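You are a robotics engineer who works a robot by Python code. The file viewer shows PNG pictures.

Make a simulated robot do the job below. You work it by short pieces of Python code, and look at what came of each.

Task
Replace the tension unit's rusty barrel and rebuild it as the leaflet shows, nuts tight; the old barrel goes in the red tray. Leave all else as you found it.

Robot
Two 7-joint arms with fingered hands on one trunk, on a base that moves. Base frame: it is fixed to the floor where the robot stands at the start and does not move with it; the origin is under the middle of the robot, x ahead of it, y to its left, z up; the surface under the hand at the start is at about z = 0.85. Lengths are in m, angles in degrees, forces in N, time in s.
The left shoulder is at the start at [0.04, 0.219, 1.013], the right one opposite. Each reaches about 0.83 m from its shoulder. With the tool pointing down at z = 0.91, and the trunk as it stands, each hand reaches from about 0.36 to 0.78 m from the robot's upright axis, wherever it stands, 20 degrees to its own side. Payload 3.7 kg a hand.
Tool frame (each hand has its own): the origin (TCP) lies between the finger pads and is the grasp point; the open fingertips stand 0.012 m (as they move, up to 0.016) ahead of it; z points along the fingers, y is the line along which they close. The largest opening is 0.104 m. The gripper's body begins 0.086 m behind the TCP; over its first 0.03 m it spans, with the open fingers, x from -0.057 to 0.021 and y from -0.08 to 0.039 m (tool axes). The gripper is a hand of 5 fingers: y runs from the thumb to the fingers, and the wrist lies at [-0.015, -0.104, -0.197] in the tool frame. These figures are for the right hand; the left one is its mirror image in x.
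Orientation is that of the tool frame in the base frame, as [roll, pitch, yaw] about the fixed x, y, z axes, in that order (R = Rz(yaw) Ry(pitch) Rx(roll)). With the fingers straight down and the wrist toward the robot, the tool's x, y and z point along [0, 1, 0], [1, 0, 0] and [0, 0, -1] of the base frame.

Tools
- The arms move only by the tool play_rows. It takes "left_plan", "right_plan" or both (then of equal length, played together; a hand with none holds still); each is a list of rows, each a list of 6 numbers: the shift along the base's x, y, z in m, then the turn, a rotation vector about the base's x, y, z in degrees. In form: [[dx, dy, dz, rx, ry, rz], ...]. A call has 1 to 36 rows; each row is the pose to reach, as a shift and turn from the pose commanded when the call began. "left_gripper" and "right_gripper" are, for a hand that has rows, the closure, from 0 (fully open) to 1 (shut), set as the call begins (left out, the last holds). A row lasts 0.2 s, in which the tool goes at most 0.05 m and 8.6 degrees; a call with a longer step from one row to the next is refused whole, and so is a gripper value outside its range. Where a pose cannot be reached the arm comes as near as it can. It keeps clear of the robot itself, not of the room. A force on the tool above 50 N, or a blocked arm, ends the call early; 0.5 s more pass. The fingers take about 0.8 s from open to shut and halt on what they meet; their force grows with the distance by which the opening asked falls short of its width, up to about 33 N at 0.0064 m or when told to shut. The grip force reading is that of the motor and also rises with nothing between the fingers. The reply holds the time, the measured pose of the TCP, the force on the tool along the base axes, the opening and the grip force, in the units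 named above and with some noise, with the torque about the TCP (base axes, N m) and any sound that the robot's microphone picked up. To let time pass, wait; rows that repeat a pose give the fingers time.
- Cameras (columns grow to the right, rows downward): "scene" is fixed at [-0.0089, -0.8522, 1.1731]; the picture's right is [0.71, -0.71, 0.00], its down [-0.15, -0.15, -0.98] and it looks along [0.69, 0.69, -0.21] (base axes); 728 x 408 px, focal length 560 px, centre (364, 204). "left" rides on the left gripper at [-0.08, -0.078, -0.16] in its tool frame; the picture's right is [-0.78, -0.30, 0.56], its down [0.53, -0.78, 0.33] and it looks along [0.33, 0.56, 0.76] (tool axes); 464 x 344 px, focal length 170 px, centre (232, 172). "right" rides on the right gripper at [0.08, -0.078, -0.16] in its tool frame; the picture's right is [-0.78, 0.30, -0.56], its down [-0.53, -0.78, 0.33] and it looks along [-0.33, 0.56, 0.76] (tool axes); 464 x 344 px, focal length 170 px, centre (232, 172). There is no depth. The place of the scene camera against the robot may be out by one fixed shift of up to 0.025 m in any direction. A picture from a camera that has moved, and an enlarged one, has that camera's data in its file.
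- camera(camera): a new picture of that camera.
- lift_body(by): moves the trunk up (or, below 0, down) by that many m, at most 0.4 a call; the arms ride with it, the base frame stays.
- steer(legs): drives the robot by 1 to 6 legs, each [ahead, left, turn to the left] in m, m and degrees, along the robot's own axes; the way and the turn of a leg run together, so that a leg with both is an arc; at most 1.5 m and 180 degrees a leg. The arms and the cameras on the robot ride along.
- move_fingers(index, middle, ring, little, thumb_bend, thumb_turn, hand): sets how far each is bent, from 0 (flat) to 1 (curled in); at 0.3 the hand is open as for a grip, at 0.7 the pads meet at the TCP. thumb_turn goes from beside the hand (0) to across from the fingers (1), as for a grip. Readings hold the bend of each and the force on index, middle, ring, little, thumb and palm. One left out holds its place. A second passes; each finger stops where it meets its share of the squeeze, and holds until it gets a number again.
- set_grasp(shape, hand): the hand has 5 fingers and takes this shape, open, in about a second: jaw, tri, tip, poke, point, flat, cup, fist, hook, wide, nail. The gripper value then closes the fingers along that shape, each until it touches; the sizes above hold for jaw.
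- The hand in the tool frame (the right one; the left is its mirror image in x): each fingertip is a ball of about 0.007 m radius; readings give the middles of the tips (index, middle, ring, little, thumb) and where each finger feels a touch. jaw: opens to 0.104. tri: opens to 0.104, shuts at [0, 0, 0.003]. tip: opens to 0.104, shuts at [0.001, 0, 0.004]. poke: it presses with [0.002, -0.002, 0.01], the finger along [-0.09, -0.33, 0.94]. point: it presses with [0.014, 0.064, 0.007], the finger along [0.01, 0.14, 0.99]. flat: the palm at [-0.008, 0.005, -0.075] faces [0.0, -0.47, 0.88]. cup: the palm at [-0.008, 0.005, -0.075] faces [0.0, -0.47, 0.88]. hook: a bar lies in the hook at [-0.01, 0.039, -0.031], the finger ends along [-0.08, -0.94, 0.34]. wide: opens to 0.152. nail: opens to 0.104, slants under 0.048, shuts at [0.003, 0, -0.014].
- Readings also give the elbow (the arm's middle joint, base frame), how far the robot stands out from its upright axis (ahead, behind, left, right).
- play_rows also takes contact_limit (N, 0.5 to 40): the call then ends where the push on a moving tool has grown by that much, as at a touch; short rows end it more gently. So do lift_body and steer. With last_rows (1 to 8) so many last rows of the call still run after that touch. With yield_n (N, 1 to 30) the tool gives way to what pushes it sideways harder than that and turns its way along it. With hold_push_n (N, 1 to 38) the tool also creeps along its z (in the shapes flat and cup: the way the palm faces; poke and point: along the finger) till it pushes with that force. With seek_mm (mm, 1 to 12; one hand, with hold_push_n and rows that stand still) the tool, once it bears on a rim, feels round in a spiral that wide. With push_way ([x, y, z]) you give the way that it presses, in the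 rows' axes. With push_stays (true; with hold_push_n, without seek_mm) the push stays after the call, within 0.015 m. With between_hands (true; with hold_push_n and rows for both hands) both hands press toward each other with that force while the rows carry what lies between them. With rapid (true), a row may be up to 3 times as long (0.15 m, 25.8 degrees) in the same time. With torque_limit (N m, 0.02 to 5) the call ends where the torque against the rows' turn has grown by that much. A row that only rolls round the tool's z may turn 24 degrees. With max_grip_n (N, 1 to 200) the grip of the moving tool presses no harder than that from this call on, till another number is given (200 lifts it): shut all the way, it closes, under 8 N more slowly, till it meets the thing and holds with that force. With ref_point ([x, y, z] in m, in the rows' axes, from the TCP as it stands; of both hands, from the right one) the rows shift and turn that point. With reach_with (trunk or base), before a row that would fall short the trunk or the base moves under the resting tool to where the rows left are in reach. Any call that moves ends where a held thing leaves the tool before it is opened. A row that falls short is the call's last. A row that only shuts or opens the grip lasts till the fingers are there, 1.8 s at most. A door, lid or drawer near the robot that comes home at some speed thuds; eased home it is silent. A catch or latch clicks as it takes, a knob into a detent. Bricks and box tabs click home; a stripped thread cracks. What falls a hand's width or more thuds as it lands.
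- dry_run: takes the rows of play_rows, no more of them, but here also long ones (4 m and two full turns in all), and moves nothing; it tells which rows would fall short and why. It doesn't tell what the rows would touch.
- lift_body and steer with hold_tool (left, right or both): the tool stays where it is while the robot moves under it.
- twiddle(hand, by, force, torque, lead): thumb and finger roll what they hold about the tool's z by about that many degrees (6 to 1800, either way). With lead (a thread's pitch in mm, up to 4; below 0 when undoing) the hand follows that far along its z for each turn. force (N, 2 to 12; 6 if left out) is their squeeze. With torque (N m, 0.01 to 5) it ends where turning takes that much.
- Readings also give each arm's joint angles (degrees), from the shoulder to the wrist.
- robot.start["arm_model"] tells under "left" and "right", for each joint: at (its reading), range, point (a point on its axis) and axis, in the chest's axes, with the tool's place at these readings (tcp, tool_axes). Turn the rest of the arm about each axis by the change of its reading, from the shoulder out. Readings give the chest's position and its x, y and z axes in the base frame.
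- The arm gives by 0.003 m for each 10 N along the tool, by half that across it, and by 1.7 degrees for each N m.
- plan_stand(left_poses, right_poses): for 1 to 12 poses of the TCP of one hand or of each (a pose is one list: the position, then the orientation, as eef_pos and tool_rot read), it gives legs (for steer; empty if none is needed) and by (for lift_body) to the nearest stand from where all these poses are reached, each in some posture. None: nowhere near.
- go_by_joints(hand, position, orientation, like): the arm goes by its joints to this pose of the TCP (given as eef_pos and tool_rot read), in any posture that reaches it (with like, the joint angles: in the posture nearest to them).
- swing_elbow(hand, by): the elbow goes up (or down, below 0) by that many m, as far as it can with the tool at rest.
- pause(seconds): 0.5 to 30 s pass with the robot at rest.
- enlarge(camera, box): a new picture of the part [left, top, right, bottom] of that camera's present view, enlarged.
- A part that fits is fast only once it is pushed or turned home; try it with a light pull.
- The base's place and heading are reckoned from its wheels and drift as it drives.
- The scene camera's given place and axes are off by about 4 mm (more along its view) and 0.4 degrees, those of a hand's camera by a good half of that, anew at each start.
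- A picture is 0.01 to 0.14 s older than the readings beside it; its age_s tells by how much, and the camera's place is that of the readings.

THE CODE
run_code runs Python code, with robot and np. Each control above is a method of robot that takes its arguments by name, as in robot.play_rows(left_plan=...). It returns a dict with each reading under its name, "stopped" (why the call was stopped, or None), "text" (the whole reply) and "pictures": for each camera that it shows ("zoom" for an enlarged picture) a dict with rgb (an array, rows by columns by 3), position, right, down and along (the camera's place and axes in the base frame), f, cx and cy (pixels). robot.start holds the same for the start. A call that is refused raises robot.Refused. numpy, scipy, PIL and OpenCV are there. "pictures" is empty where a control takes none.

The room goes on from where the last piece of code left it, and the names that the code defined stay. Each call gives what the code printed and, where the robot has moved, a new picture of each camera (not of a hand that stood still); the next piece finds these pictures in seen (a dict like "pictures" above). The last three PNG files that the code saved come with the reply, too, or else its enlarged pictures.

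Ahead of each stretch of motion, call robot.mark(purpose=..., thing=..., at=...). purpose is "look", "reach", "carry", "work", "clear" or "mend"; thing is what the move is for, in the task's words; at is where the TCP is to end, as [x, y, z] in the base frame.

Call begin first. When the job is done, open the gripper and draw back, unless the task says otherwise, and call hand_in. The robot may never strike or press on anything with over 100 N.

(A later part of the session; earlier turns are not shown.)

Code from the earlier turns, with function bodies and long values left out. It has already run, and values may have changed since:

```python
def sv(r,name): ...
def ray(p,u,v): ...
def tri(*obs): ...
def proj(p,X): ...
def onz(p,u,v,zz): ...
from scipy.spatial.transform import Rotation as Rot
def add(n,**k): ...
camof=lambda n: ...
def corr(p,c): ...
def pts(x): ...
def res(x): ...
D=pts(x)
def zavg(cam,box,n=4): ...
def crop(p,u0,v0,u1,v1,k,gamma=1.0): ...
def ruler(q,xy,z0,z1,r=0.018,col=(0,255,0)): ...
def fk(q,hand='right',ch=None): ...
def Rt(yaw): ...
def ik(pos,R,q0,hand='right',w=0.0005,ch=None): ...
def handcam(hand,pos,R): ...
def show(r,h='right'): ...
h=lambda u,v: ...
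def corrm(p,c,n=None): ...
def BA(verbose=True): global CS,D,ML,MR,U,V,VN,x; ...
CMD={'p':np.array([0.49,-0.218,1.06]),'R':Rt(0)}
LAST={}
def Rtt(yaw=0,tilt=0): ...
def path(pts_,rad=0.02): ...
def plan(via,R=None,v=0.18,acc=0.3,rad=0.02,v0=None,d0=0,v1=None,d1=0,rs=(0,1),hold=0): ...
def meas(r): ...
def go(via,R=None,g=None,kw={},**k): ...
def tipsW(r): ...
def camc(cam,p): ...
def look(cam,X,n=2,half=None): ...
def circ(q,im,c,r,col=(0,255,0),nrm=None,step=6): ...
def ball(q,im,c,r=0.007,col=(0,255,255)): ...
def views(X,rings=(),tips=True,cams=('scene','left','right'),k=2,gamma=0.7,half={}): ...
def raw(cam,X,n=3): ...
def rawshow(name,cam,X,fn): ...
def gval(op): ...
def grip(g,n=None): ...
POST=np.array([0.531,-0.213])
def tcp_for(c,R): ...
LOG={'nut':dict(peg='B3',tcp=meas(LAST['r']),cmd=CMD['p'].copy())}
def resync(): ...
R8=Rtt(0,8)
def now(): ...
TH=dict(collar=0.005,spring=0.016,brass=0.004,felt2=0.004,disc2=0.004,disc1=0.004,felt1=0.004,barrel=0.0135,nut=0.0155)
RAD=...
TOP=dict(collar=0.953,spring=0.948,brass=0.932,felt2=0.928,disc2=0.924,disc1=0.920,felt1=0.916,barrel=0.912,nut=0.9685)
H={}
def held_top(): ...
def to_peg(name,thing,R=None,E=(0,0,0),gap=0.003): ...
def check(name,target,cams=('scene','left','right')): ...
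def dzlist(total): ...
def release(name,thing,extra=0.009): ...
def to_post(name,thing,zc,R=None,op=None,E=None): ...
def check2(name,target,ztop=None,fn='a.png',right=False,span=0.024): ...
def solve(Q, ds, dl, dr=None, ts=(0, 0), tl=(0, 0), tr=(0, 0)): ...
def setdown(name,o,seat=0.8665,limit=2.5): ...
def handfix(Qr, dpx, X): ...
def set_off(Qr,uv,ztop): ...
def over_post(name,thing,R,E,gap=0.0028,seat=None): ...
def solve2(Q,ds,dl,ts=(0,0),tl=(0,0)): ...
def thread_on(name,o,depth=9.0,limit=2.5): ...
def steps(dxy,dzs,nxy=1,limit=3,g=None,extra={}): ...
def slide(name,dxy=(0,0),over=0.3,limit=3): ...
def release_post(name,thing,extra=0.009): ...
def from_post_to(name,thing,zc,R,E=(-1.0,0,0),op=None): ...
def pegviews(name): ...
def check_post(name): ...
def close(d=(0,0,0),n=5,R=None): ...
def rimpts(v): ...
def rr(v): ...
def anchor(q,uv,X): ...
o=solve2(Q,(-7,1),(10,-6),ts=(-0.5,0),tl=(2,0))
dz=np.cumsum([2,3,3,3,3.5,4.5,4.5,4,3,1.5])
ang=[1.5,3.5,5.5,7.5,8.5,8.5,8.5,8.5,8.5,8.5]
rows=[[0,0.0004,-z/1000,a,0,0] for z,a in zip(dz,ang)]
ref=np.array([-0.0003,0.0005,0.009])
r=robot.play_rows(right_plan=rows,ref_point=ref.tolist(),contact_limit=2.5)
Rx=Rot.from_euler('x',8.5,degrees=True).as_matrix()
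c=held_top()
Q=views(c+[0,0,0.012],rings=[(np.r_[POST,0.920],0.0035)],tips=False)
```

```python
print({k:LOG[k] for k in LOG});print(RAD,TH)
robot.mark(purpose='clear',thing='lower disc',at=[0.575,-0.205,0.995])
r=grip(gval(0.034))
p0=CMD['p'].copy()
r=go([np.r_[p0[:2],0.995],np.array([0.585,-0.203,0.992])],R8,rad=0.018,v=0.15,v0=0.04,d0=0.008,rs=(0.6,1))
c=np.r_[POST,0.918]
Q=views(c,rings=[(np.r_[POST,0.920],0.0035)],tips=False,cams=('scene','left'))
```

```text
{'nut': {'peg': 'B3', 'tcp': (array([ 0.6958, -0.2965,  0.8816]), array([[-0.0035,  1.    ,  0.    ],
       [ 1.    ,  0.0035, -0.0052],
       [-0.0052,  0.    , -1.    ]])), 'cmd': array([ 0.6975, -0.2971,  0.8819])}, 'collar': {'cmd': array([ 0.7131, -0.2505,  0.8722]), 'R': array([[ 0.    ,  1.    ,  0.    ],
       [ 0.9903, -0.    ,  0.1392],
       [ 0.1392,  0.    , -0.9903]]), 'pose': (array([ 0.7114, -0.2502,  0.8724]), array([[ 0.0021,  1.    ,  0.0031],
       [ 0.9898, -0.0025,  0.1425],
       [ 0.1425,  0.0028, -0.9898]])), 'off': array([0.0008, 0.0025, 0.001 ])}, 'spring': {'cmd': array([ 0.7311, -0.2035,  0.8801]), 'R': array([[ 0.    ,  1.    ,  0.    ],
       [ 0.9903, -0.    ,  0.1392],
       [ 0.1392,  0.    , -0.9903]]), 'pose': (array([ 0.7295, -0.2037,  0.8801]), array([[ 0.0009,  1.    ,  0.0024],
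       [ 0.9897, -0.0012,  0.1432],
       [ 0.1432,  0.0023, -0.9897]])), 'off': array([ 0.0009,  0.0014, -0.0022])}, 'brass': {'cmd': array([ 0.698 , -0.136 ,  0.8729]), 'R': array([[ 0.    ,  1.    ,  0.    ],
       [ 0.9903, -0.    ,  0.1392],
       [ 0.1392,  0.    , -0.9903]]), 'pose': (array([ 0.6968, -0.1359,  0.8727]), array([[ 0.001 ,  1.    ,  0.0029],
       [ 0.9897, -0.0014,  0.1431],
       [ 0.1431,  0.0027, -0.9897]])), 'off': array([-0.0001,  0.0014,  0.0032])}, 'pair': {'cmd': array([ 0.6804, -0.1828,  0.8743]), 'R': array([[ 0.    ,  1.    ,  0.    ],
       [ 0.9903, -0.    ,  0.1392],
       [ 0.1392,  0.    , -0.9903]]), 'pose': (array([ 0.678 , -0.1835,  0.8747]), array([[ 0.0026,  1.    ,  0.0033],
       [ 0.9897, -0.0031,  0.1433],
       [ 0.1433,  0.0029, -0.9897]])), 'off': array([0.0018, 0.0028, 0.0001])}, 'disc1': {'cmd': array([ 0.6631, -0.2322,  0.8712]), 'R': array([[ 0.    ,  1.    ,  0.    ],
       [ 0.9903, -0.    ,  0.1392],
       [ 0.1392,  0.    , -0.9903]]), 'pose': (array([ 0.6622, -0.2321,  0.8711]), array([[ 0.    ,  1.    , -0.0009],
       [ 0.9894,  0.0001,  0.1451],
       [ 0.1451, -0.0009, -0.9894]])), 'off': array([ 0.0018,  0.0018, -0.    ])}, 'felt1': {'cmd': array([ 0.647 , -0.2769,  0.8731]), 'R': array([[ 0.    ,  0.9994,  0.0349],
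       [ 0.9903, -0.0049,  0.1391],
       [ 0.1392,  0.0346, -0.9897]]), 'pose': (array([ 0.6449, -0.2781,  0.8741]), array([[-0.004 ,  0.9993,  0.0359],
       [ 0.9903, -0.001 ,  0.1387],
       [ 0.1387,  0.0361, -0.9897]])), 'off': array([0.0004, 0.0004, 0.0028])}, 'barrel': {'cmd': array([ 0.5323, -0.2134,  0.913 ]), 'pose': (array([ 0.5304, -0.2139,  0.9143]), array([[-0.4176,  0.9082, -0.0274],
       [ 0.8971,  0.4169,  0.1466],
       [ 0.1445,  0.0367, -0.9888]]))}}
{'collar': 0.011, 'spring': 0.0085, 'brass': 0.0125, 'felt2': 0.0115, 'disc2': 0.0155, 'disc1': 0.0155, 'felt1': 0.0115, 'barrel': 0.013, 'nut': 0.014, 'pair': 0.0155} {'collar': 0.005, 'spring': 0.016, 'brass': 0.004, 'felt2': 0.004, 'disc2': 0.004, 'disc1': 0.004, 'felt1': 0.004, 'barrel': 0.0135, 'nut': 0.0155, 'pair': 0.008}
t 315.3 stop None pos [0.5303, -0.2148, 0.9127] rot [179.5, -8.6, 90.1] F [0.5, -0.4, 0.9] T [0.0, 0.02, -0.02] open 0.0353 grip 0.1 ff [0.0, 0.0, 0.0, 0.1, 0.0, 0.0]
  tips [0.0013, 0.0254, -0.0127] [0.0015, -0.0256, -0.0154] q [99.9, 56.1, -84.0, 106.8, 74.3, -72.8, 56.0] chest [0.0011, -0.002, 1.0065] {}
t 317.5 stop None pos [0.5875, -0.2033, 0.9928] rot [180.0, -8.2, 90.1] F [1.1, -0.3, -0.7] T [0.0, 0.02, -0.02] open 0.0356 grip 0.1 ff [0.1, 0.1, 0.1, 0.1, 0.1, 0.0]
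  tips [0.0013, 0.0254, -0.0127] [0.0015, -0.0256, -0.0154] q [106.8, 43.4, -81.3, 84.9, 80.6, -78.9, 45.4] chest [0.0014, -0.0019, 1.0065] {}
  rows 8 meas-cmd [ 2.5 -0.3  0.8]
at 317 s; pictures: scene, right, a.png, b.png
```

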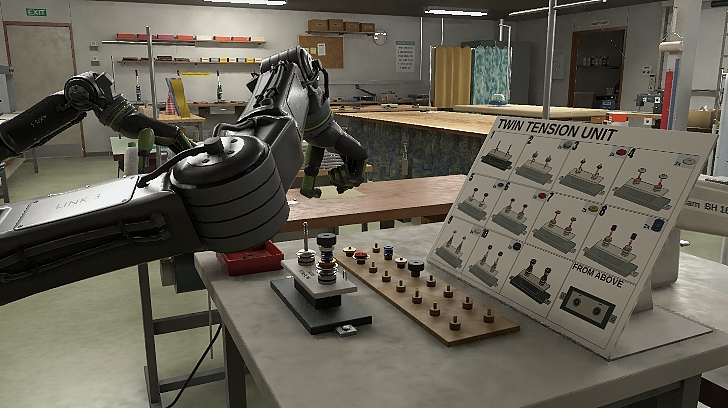

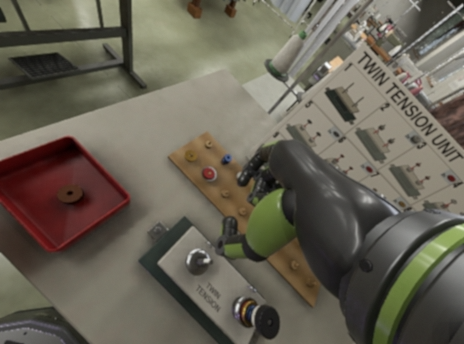

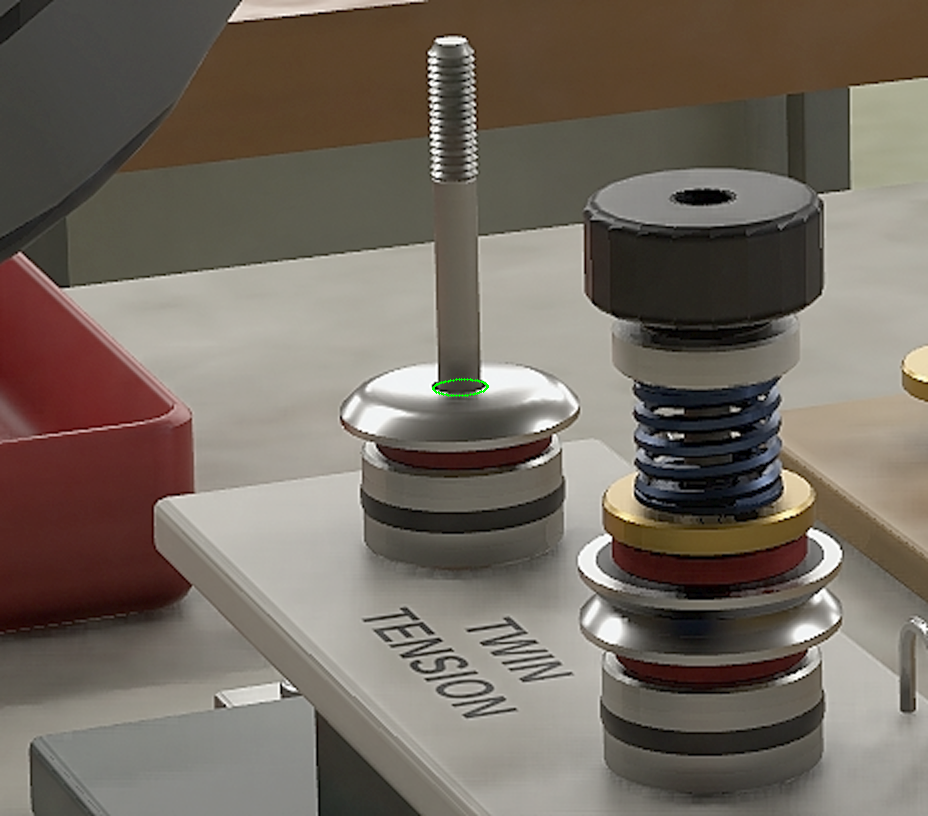

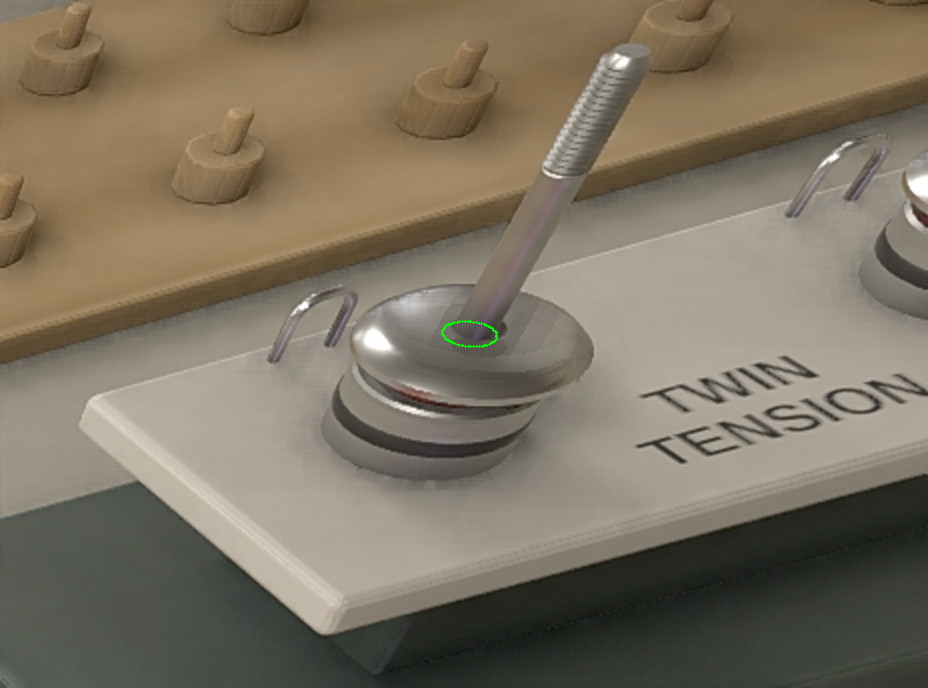

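```python
t=tcp_for(np.r_[D['F1'][:2],0.8692],R8)-np.array([-0.8,0.2,0])/1000;print(t)
robot.mark(purpose='reach',thing='upper disc with its felt',at=t.tolist())
r=robot.set_grasp(shape='tip',hand='right');LAST['r']=r
dd=t[:2]-CMD['p'][:2];dd/=np.linalg.norm(dd)
r=go([np.r_[CMD['p'][:2]+dd*0.03,0.992],np.r_[t[:2],0.93],t],R8,g=gval(0.041),rad=[0.025,0.035],v=0.15,v1=0.04,d1=0.008,hold=1)
print(now()[0])
top=np.r_[D['F1'][:2],0.8705]
Q=views(top+[0,0,0.003],rings=[(top,0.0155),(D['F1'],0.002)],tips=True)
print('pin in right',proj(Q['right'],D['F1']))
```

```text
[ 0.6812 -0.1839  0.8734]
t 320.5 stop None pos [0.6833, -0.1843, 0.8746] rot [-179.7, -8.0, 90.1] F [0.5, 0.8, 0.3] T [0.03, 0.0, 0.02] open 0.0438 grip 0.1 ff [0.0, 0.0, 0.1, 0.0, 0.0, 0.0]
  tips [-0.0005, 0.0291, 0.0034] [-0.0004, -0.0287, 0.0023] q [93.4, 30.8, -83.8, 62.9, 74.5, -63.6, 37.2] chest [0.001, 0.0014, 1.0086] {}
  rows 10 meas-cmd [ 2.1 -0.4  1.2]
[ 0.6814 -0.1845  0.8748]
pin in right [469.0204 336.5125]
at 321 s; pictures: scene, right, a.png, b.png, c.png
```

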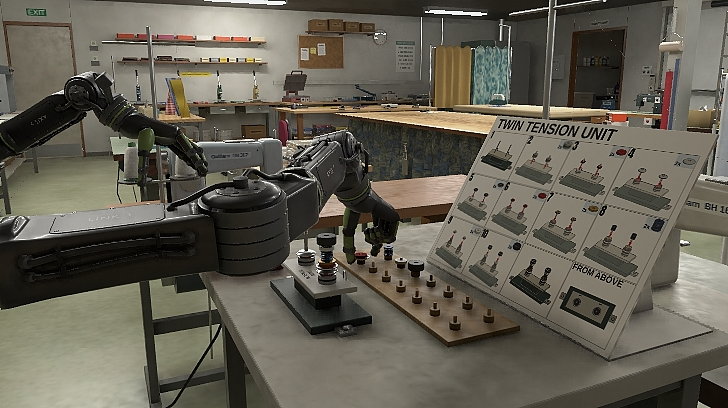

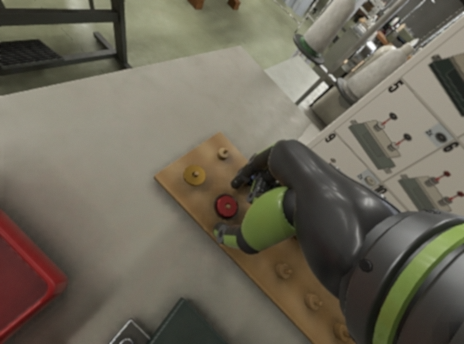

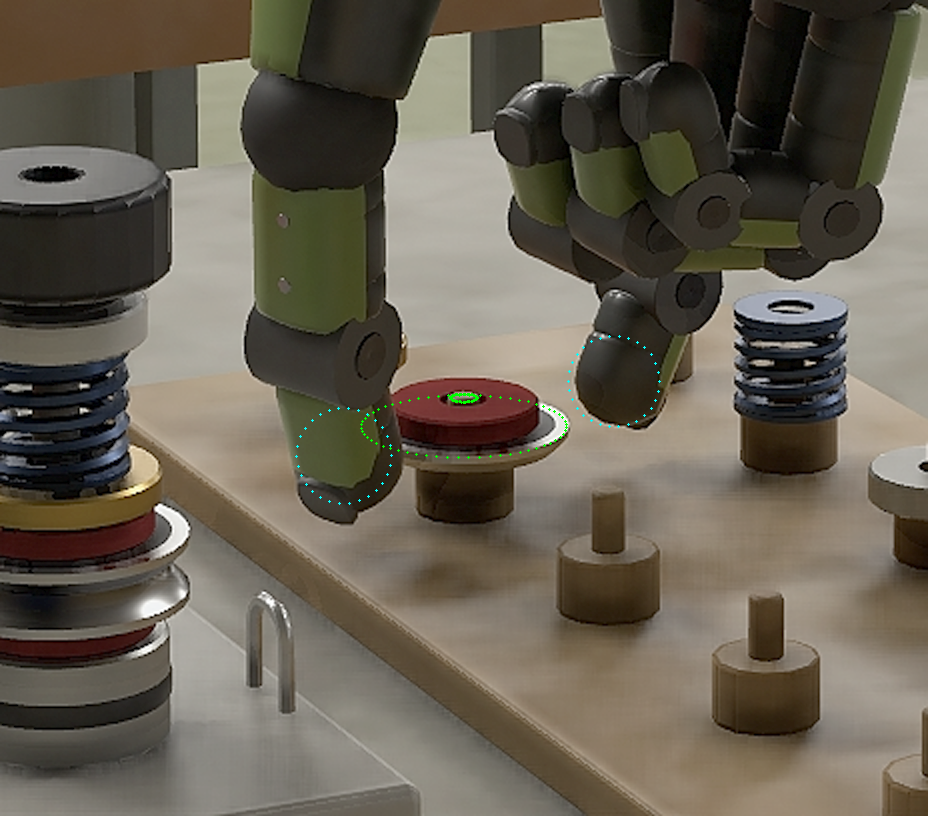

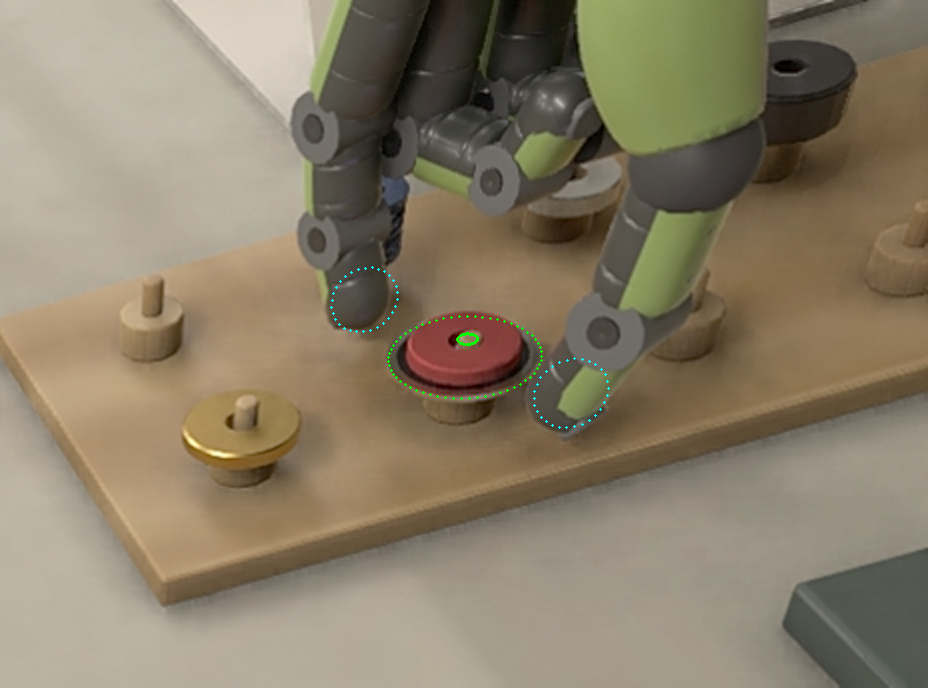

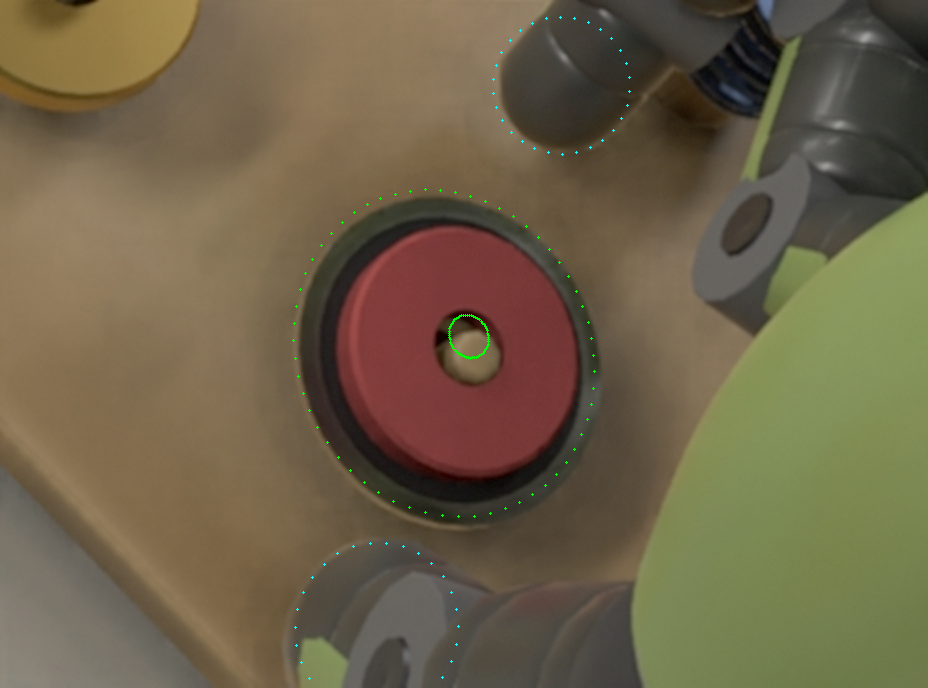

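```python
def ballsolve(Q,ref,Xref,ix,th,X0):
    q={c:anchor(Q[c],ref[c],Xref) for c in ref}
    a,ea=tri(*[(q[c],)+tuple(ix[c]) for c in ix]);b,eb=tri(*[(q[c],)+tuple(th[c]) for c in th])
    print('index',(a-X0)*1000,np.round(np.array(ea)*1000,1),'thumb',(b-X0)*1000,np.round(np.array(eb)*1000,1),'mid',((a+b)/2-X0)*1000)
    return ((a+b)/2-X0)*1000
m=ballsolve(Q,{'scene':(463,397),'right':(471,355),'left':(467,339)},D['F1'],{'scene':(620,382),'right':(565,88),'left':(358,303)},{'scene':(352,460),'right':(377,630),'left':(565,396)},top)
print(D['F1'],onz(anchor(Q['right'],(471,355),D['F1']),450,363,0.8705)-top)
```

```text
index [32.722  -1.4075 -0.3538] [0.2 0.3 0.5] thumb [-25.2511  -1.8254   0.629 ] [0.2 0.3 0.3] mid [ 3.7354 -1.6165  0.1376]
[ 0.6814 -0.1826  0.8749] [0.0003 0.0002 0.    ]
at 321 s; pictures: none, as the robot has not moved
```

```python
r=close((-2.8,1.0,-1.3),n=4)
print(now()[0])
Q=views(top+[0,0,0.003],rings=[(top,0.0155),(D['F1'],0.002)],tips=False)
```

```text
t 321.8 stop None pos [0.6805, -0.1834, 0.8739] rot [-179.7, -8.1, 90.1] F [-0.6, -1.0, 0.2] T [-0.02, -0.02, -0.02] open 0.0272 grip 4.4 ff [2.0, 0.0, 0.0, 0.0, 2.4, 0.0]
  tips [-0.0001, 0.0204, 0.0038] [-0.0003, -0.0216, 0.0034] q [93.3, 31.2, -83.8, 64.0, 74.2, -63.6, 38.0] chest [0.0009, 0.0014, 1.0086] {'right_touch': [[-0.0011, 0.0143, 0.0034], None, None, None, [0.0016, -0.0157, 0.003]]}
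  mean force [-0.11, 0.3, 0.33]
[ 0.6804 -0.184   0.8727]
at 322 s; pictures: scene, right, a.png, b.png, c.png
```

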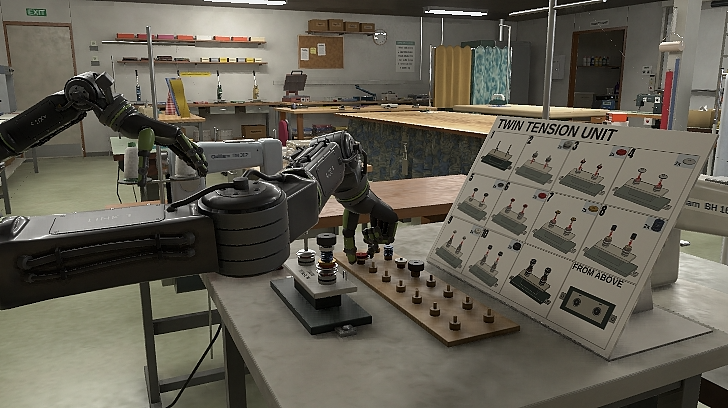

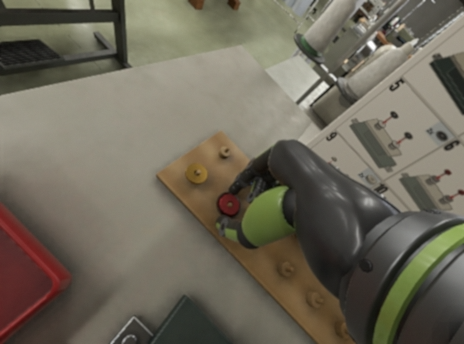

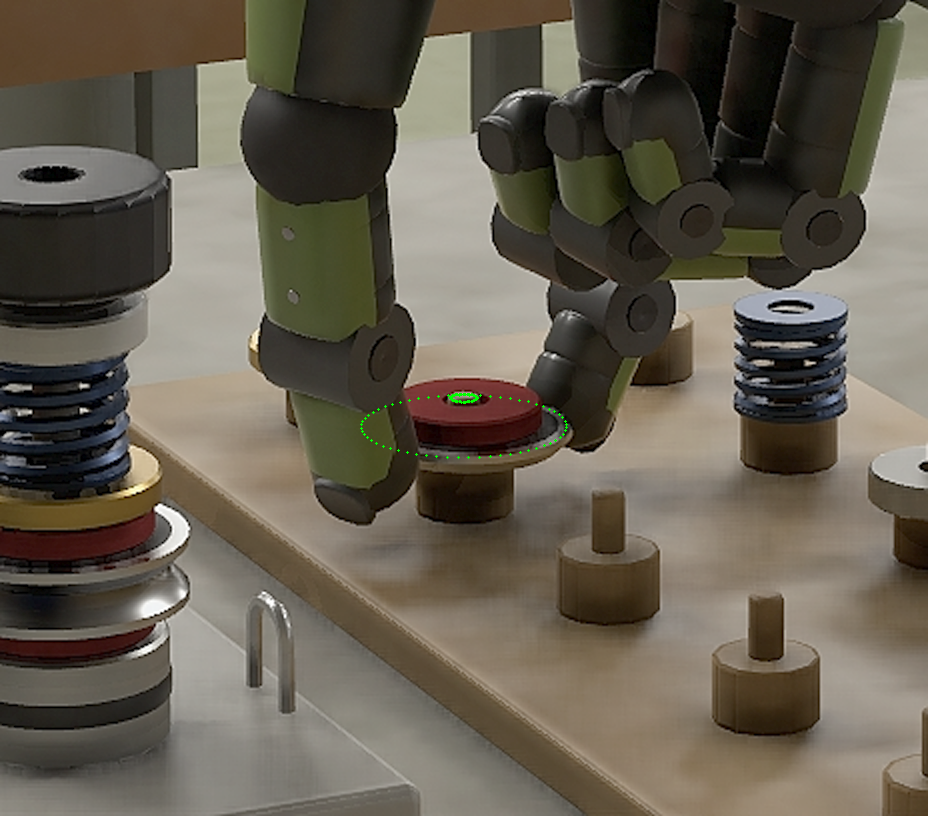

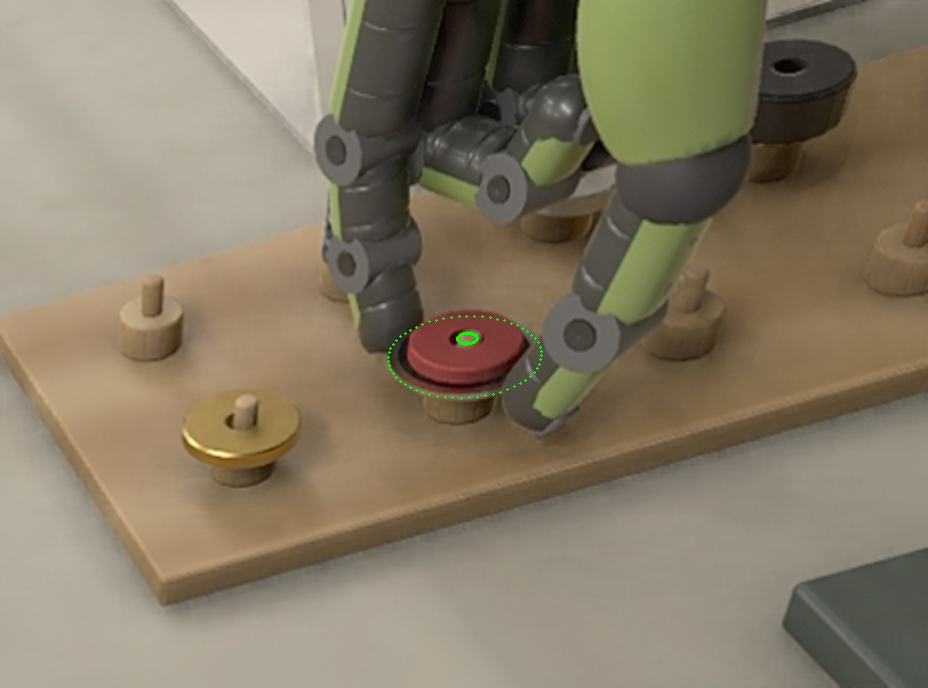

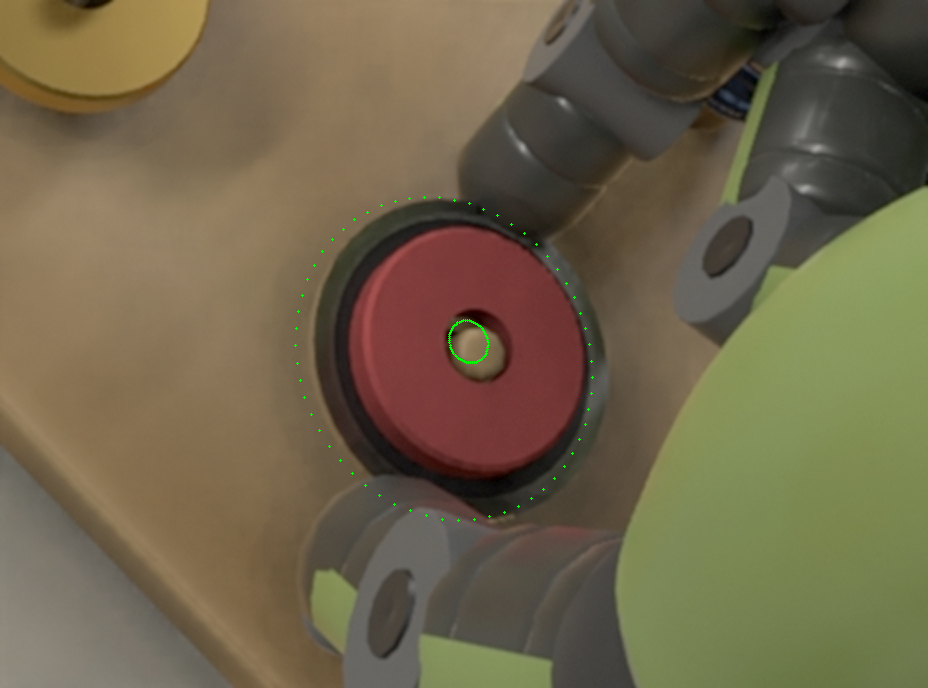

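```python
set_off(Q['right'],(478,345),0.8745)
r=over_post('pair','upper disc with its felt',R8,(-1.0,-0.5,-0.6),gap=0.003)
Q=check_post('pair')
```

```text
part top in tool [ 0.527   1.3202 -1.7598]
t 324.4 stop None pos [0.5317, -0.2139, 0.9771] rot [-179.8, -8.1, 90.1] F [0.1, -0.2, -0.7] T [0.06, -0.02, -0.03] open 0.0261 grip 4.4 ff [3.2, 0.1, 0.1, 0.0, 3.3, 0.0]
  tips [0.0008, 0.0197, 0.004] [-0.0002, -0.0208, 0.0026] q [105.8, 52.3, -80.3, 100.4, 80.4, -80.4, 51.9] chest [0.0024, 0.0, 1.0084] {'right_touch': [[-0.0003, 0.0157, 0.0035], None, None, None, [0.001, -0.0148, 0.003]]}
  rows 12 meas-cmd [ 1.  -1.1  0.8]
predicted top - post tip [ 0.865   0.0382 12.6998]
at 324 s; pictures: scene, right, a.png, b.png, c.png
```

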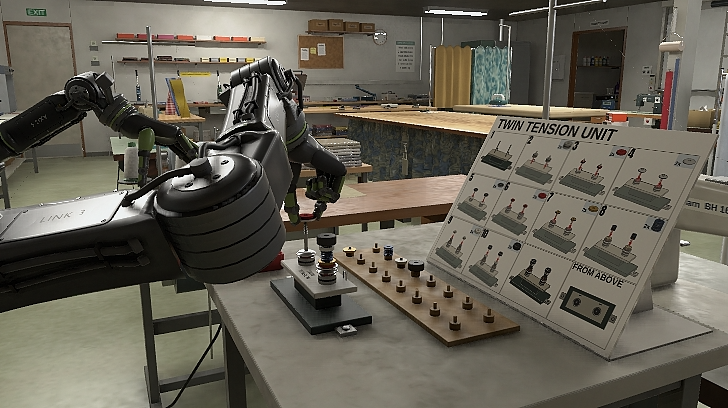

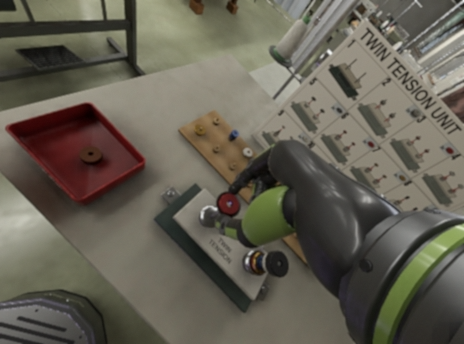

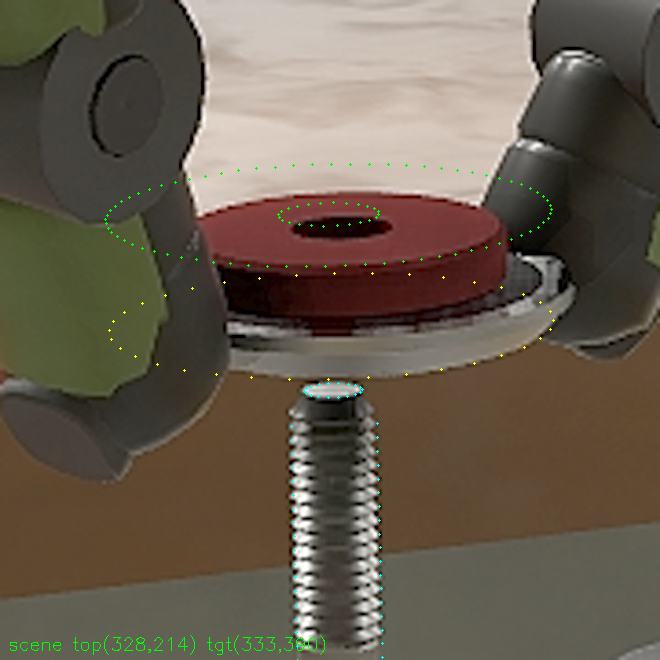

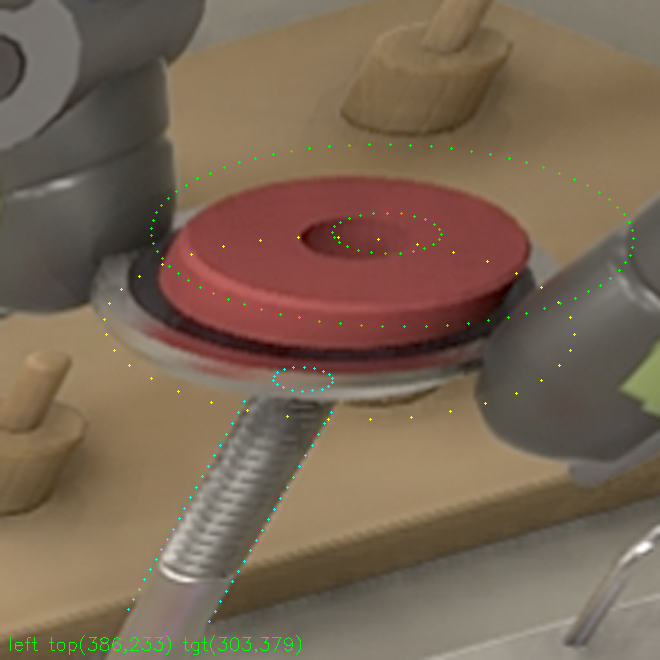

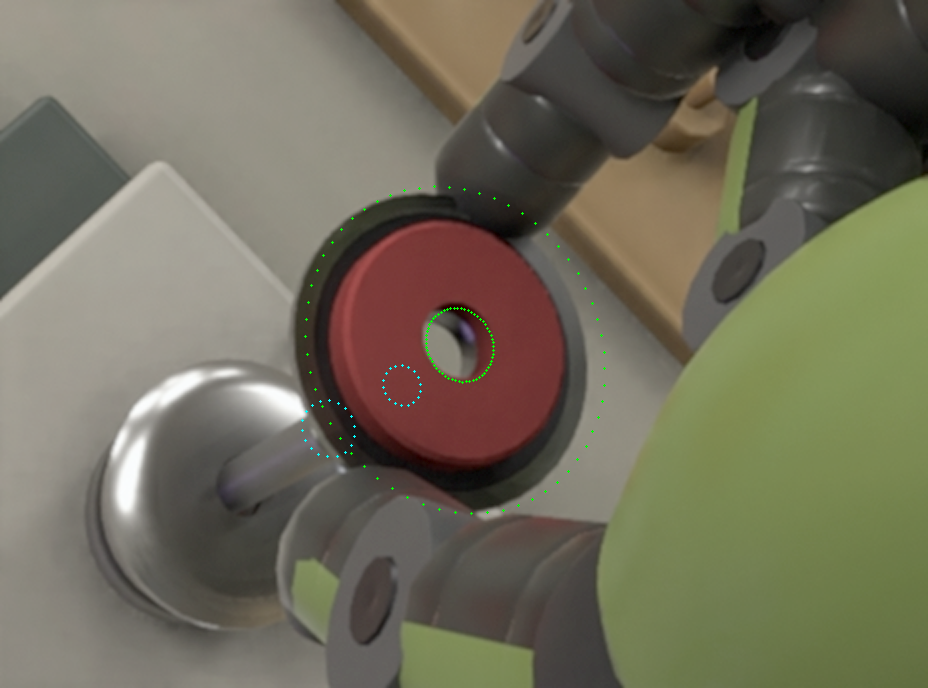

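```python
o=solve2(Q,(19,14),(-32,5),ts=(-0.5,0),tl=(-1,0))
r=thread_on('pair',o,depth=12.0)
c=held_top();print(c)
Q=views(c+[0,0,0.0],rings=[(H['top'],0.0035)],tips=False)
```

```text
offset mm [ 1.8143  0.1269 -1.3361]
gap 3.363697039385327
t 327.0 stop None pos [0.5306, -0.2129, 0.963] rot [-179.8, -8.1, 90.1] F [0.1, 0.4, -0.1] T [-0.06, 0.0, -0.01] open 0.0264 grip 4.5 ff [2.9, 0.0, 0.0, 0.1, 3.3, 0.0]
  tips [0.0007, 0.0189, 0.0031] [0.0013, -0.0222, 0.0028] q [104.2, 53.2, -80.6, 102.0, 79.2, -79.1, 52.7] chest [0.0023, 0.0, 1.0084] {'right_touch': [[-0.0007, 0.0136, 0.0038], None, None, None, [0.0008, -0.0154, 0.003]]}
  moved [ -1.1   1.  -14.1] asked [ -1.8  -0.1 -15.4] [-0.49, -0.18, 0.3]
[ 0.5301 -0.2138  0.9625]
at 327 s; pictures: scene, right, a.png, b.png, c.png
```

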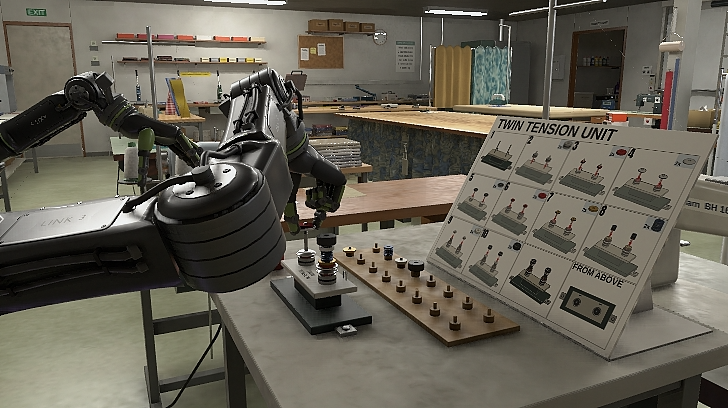

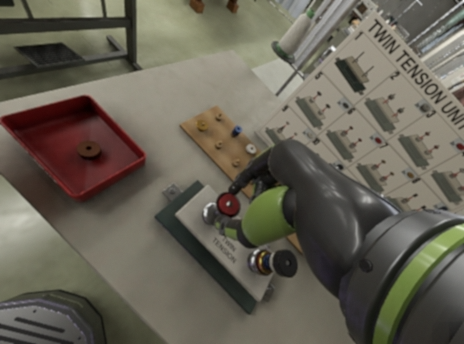

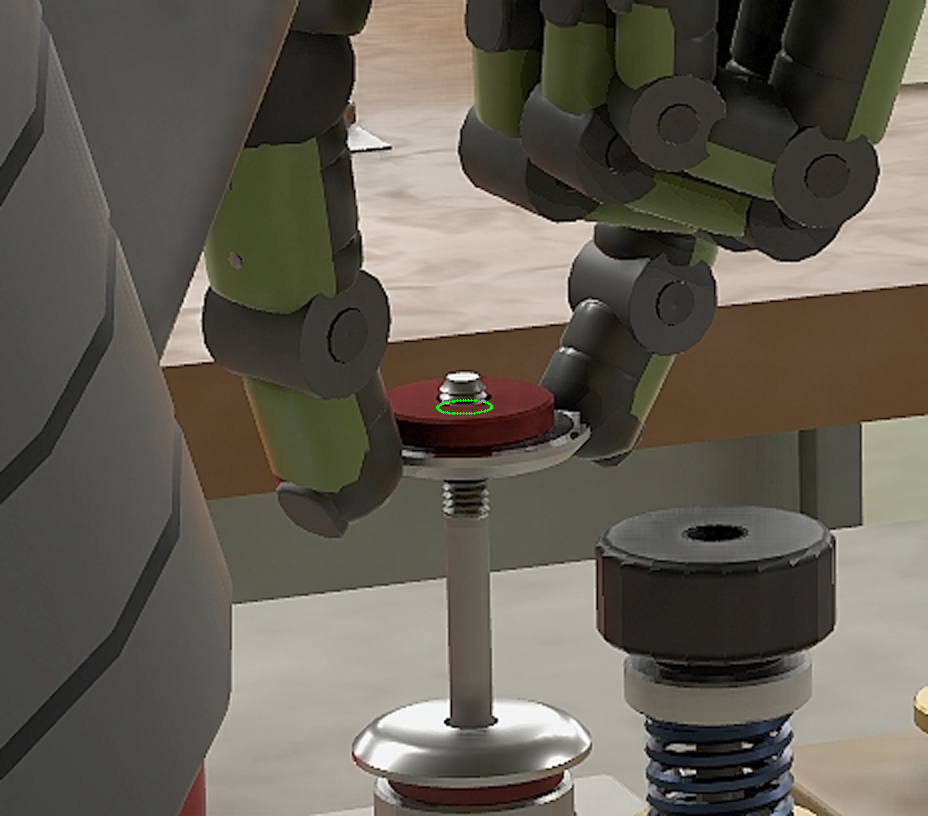

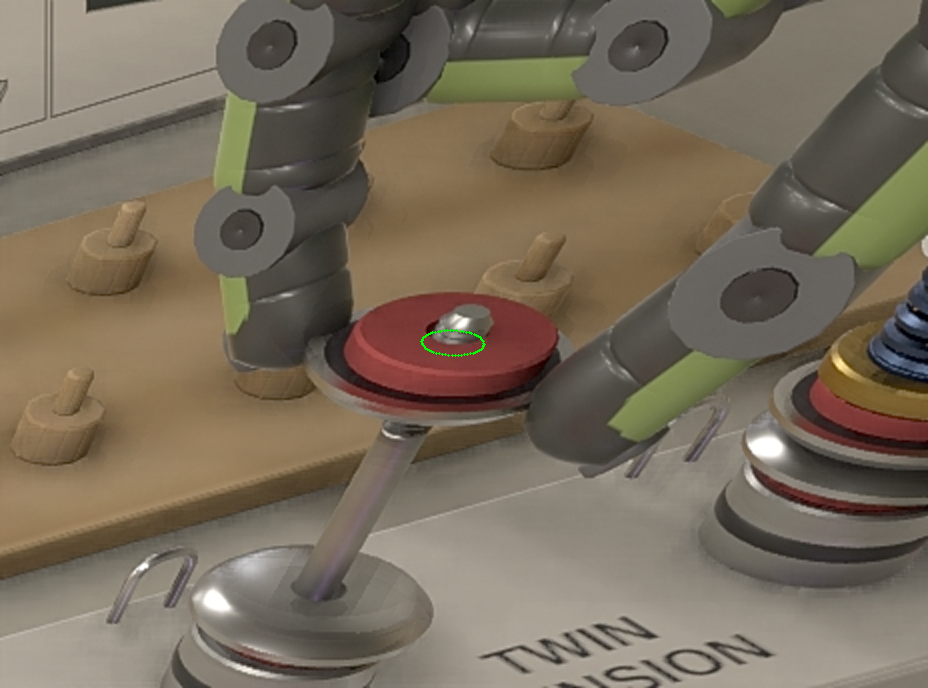

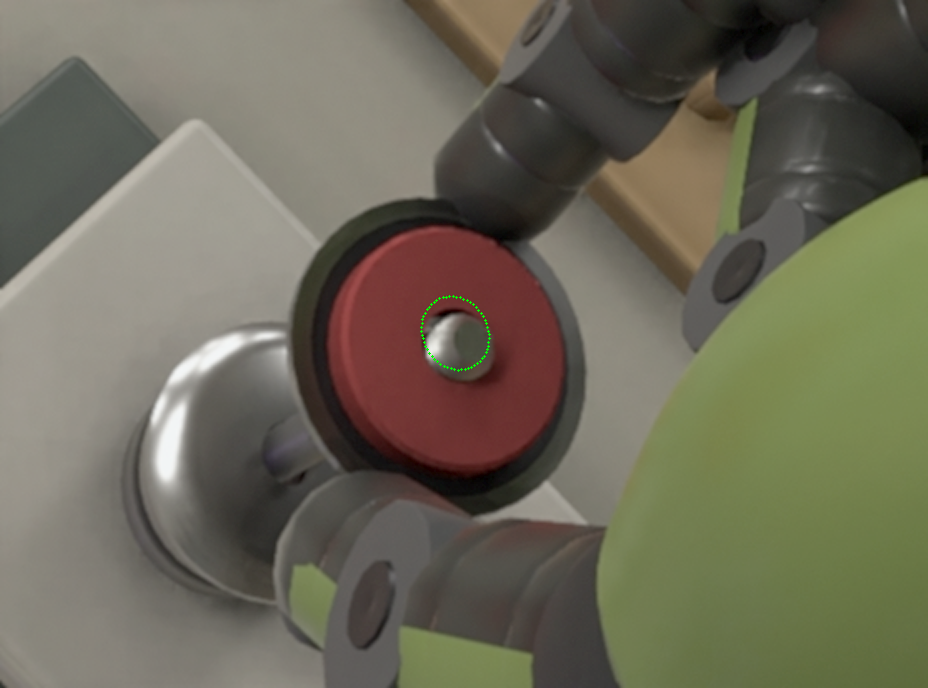

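```python
H['top'][2]=0.9635
r=slide('pair',dxy=(-0.5,0),over=0.0,limit=2.5)
c=held_top();print(c)
Q=views(np.r_[POST,0.93],rings=[(np.r_[POST,TOP['pair']],0.0115)],tips=False,cams=('scene','left'))
```

```text
t 329.9 stop None pos [0.5309, -0.2134, 0.9265] rot [-179.8, -8.1, 90.1] F [0.0, 0.1, 1.1] T [-0.04, -0.01, 0.01] open 0.0262 grip 3.6 ff [3.2, 0.0, 0.1, 0.0, 3.3, 0.0]
  tips [0.0007, 0.0189, 0.0031] [0.0014, -0.0211, 0.0025] q [102.3, 54.8, -84.2, 104.8, 76.7, -74.7, 54.7] chest [0.0008, -0.0004, 1.0055] {'right_touch': [[-0.0003, 0.0141, 0.003], None, None, None, [0.0017, -0.0156, 0.0027]]}
  moved [  0.3  -0.5 -36.5] asked [ -0.5   0.  -35.5] None
[ 0.5305 -0.2144  0.9273]
at 330 s; pictures: scene, right, a.png, b.png
```

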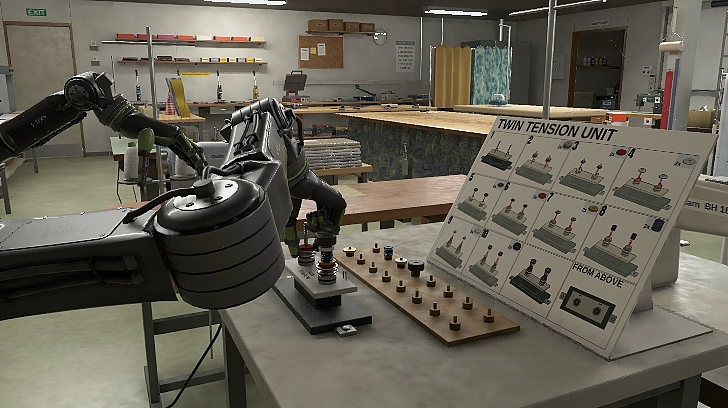

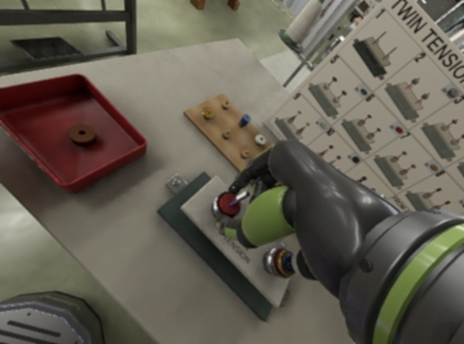

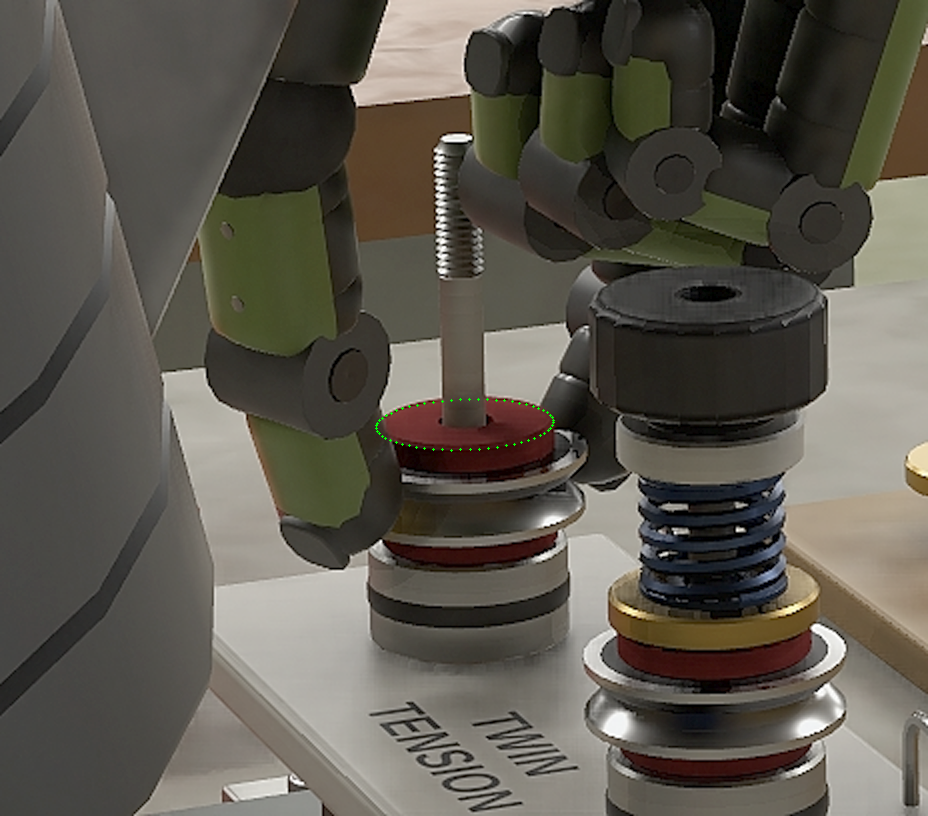

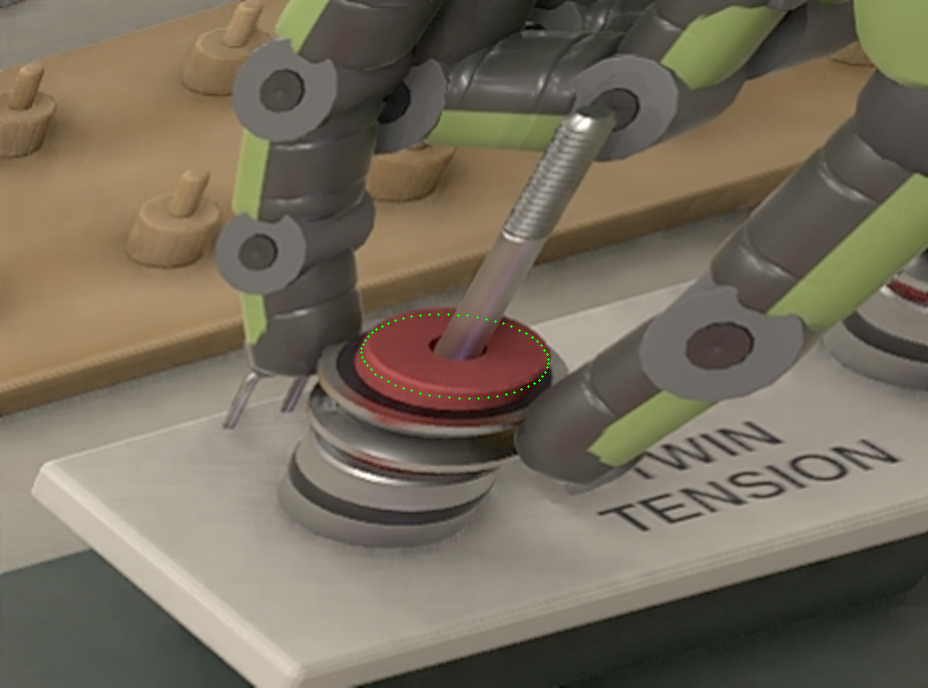

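```python
release_post('pair','upper disc with its felt')
r=from_post_to('brass','brass washer',0.8682,R8,E=(1.2,-0.6,1.0))
top=np.r_[D['F0'][:2],0.8705]
Q=views(top+[0,0,0.003],rings=[(top,RAD['brass']),(D['F0'],0.002)],tips=True)
print('pin in right',proj(Q['right'],D['F0']))
```

```text
t 331.2 stop None pos [0.5299, -0.2142, 0.9256] rot [-179.8, -8.1, 90.1] F [-0.3, -0.6, 0.5] T [0.05, 0.02, 0.02] open 0.0427 grip 0.1 ff [0.1, 0.0, 0.0, 0.0, 0.0, 0.0]
  tips [0.0009, 0.028, 0.004] [-0.0003, -0.0291, 0.003] q [102.2, 54.9, -84.2, 104.9, 76.6, -74.6, 54.8] chest [0.001, -0.0005, 1.0055] {}
target [ 0.6965 -0.1361  0.8714] logged [ 0.698  -0.136   0.8729]
t 334.5 stop None pos [0.6997, -0.1354, 0.8728] rot [-179.8, -8.1, 90.1] F [0.3, -0.7, 0.6] T [-0.01, 0.0, -0.03] open 0.0383 grip 0.0 ff [0.0, 0.0, 0.0, 0.1, 0.0, 0.0]
  tips [0.0003, 0.0257, 0.0031] [0.0008, -0.0255, 0.0033] q [93.9, 22.6, -85.5, 56.0, 74.1, -62.5, 39.1] chest [0.0018, 0.0001, 1.0095] {}
  rows 14 meas-cmd [3.2 0.7 1.4]
pad [ 0.6987 -0.1351  0.8674] peg [ 0.6987 -0.1356  0.8749]
pin in right [469.2022 336.6405]
at 334 s; pictures: scene, right, a.png, b.png, c.png
```

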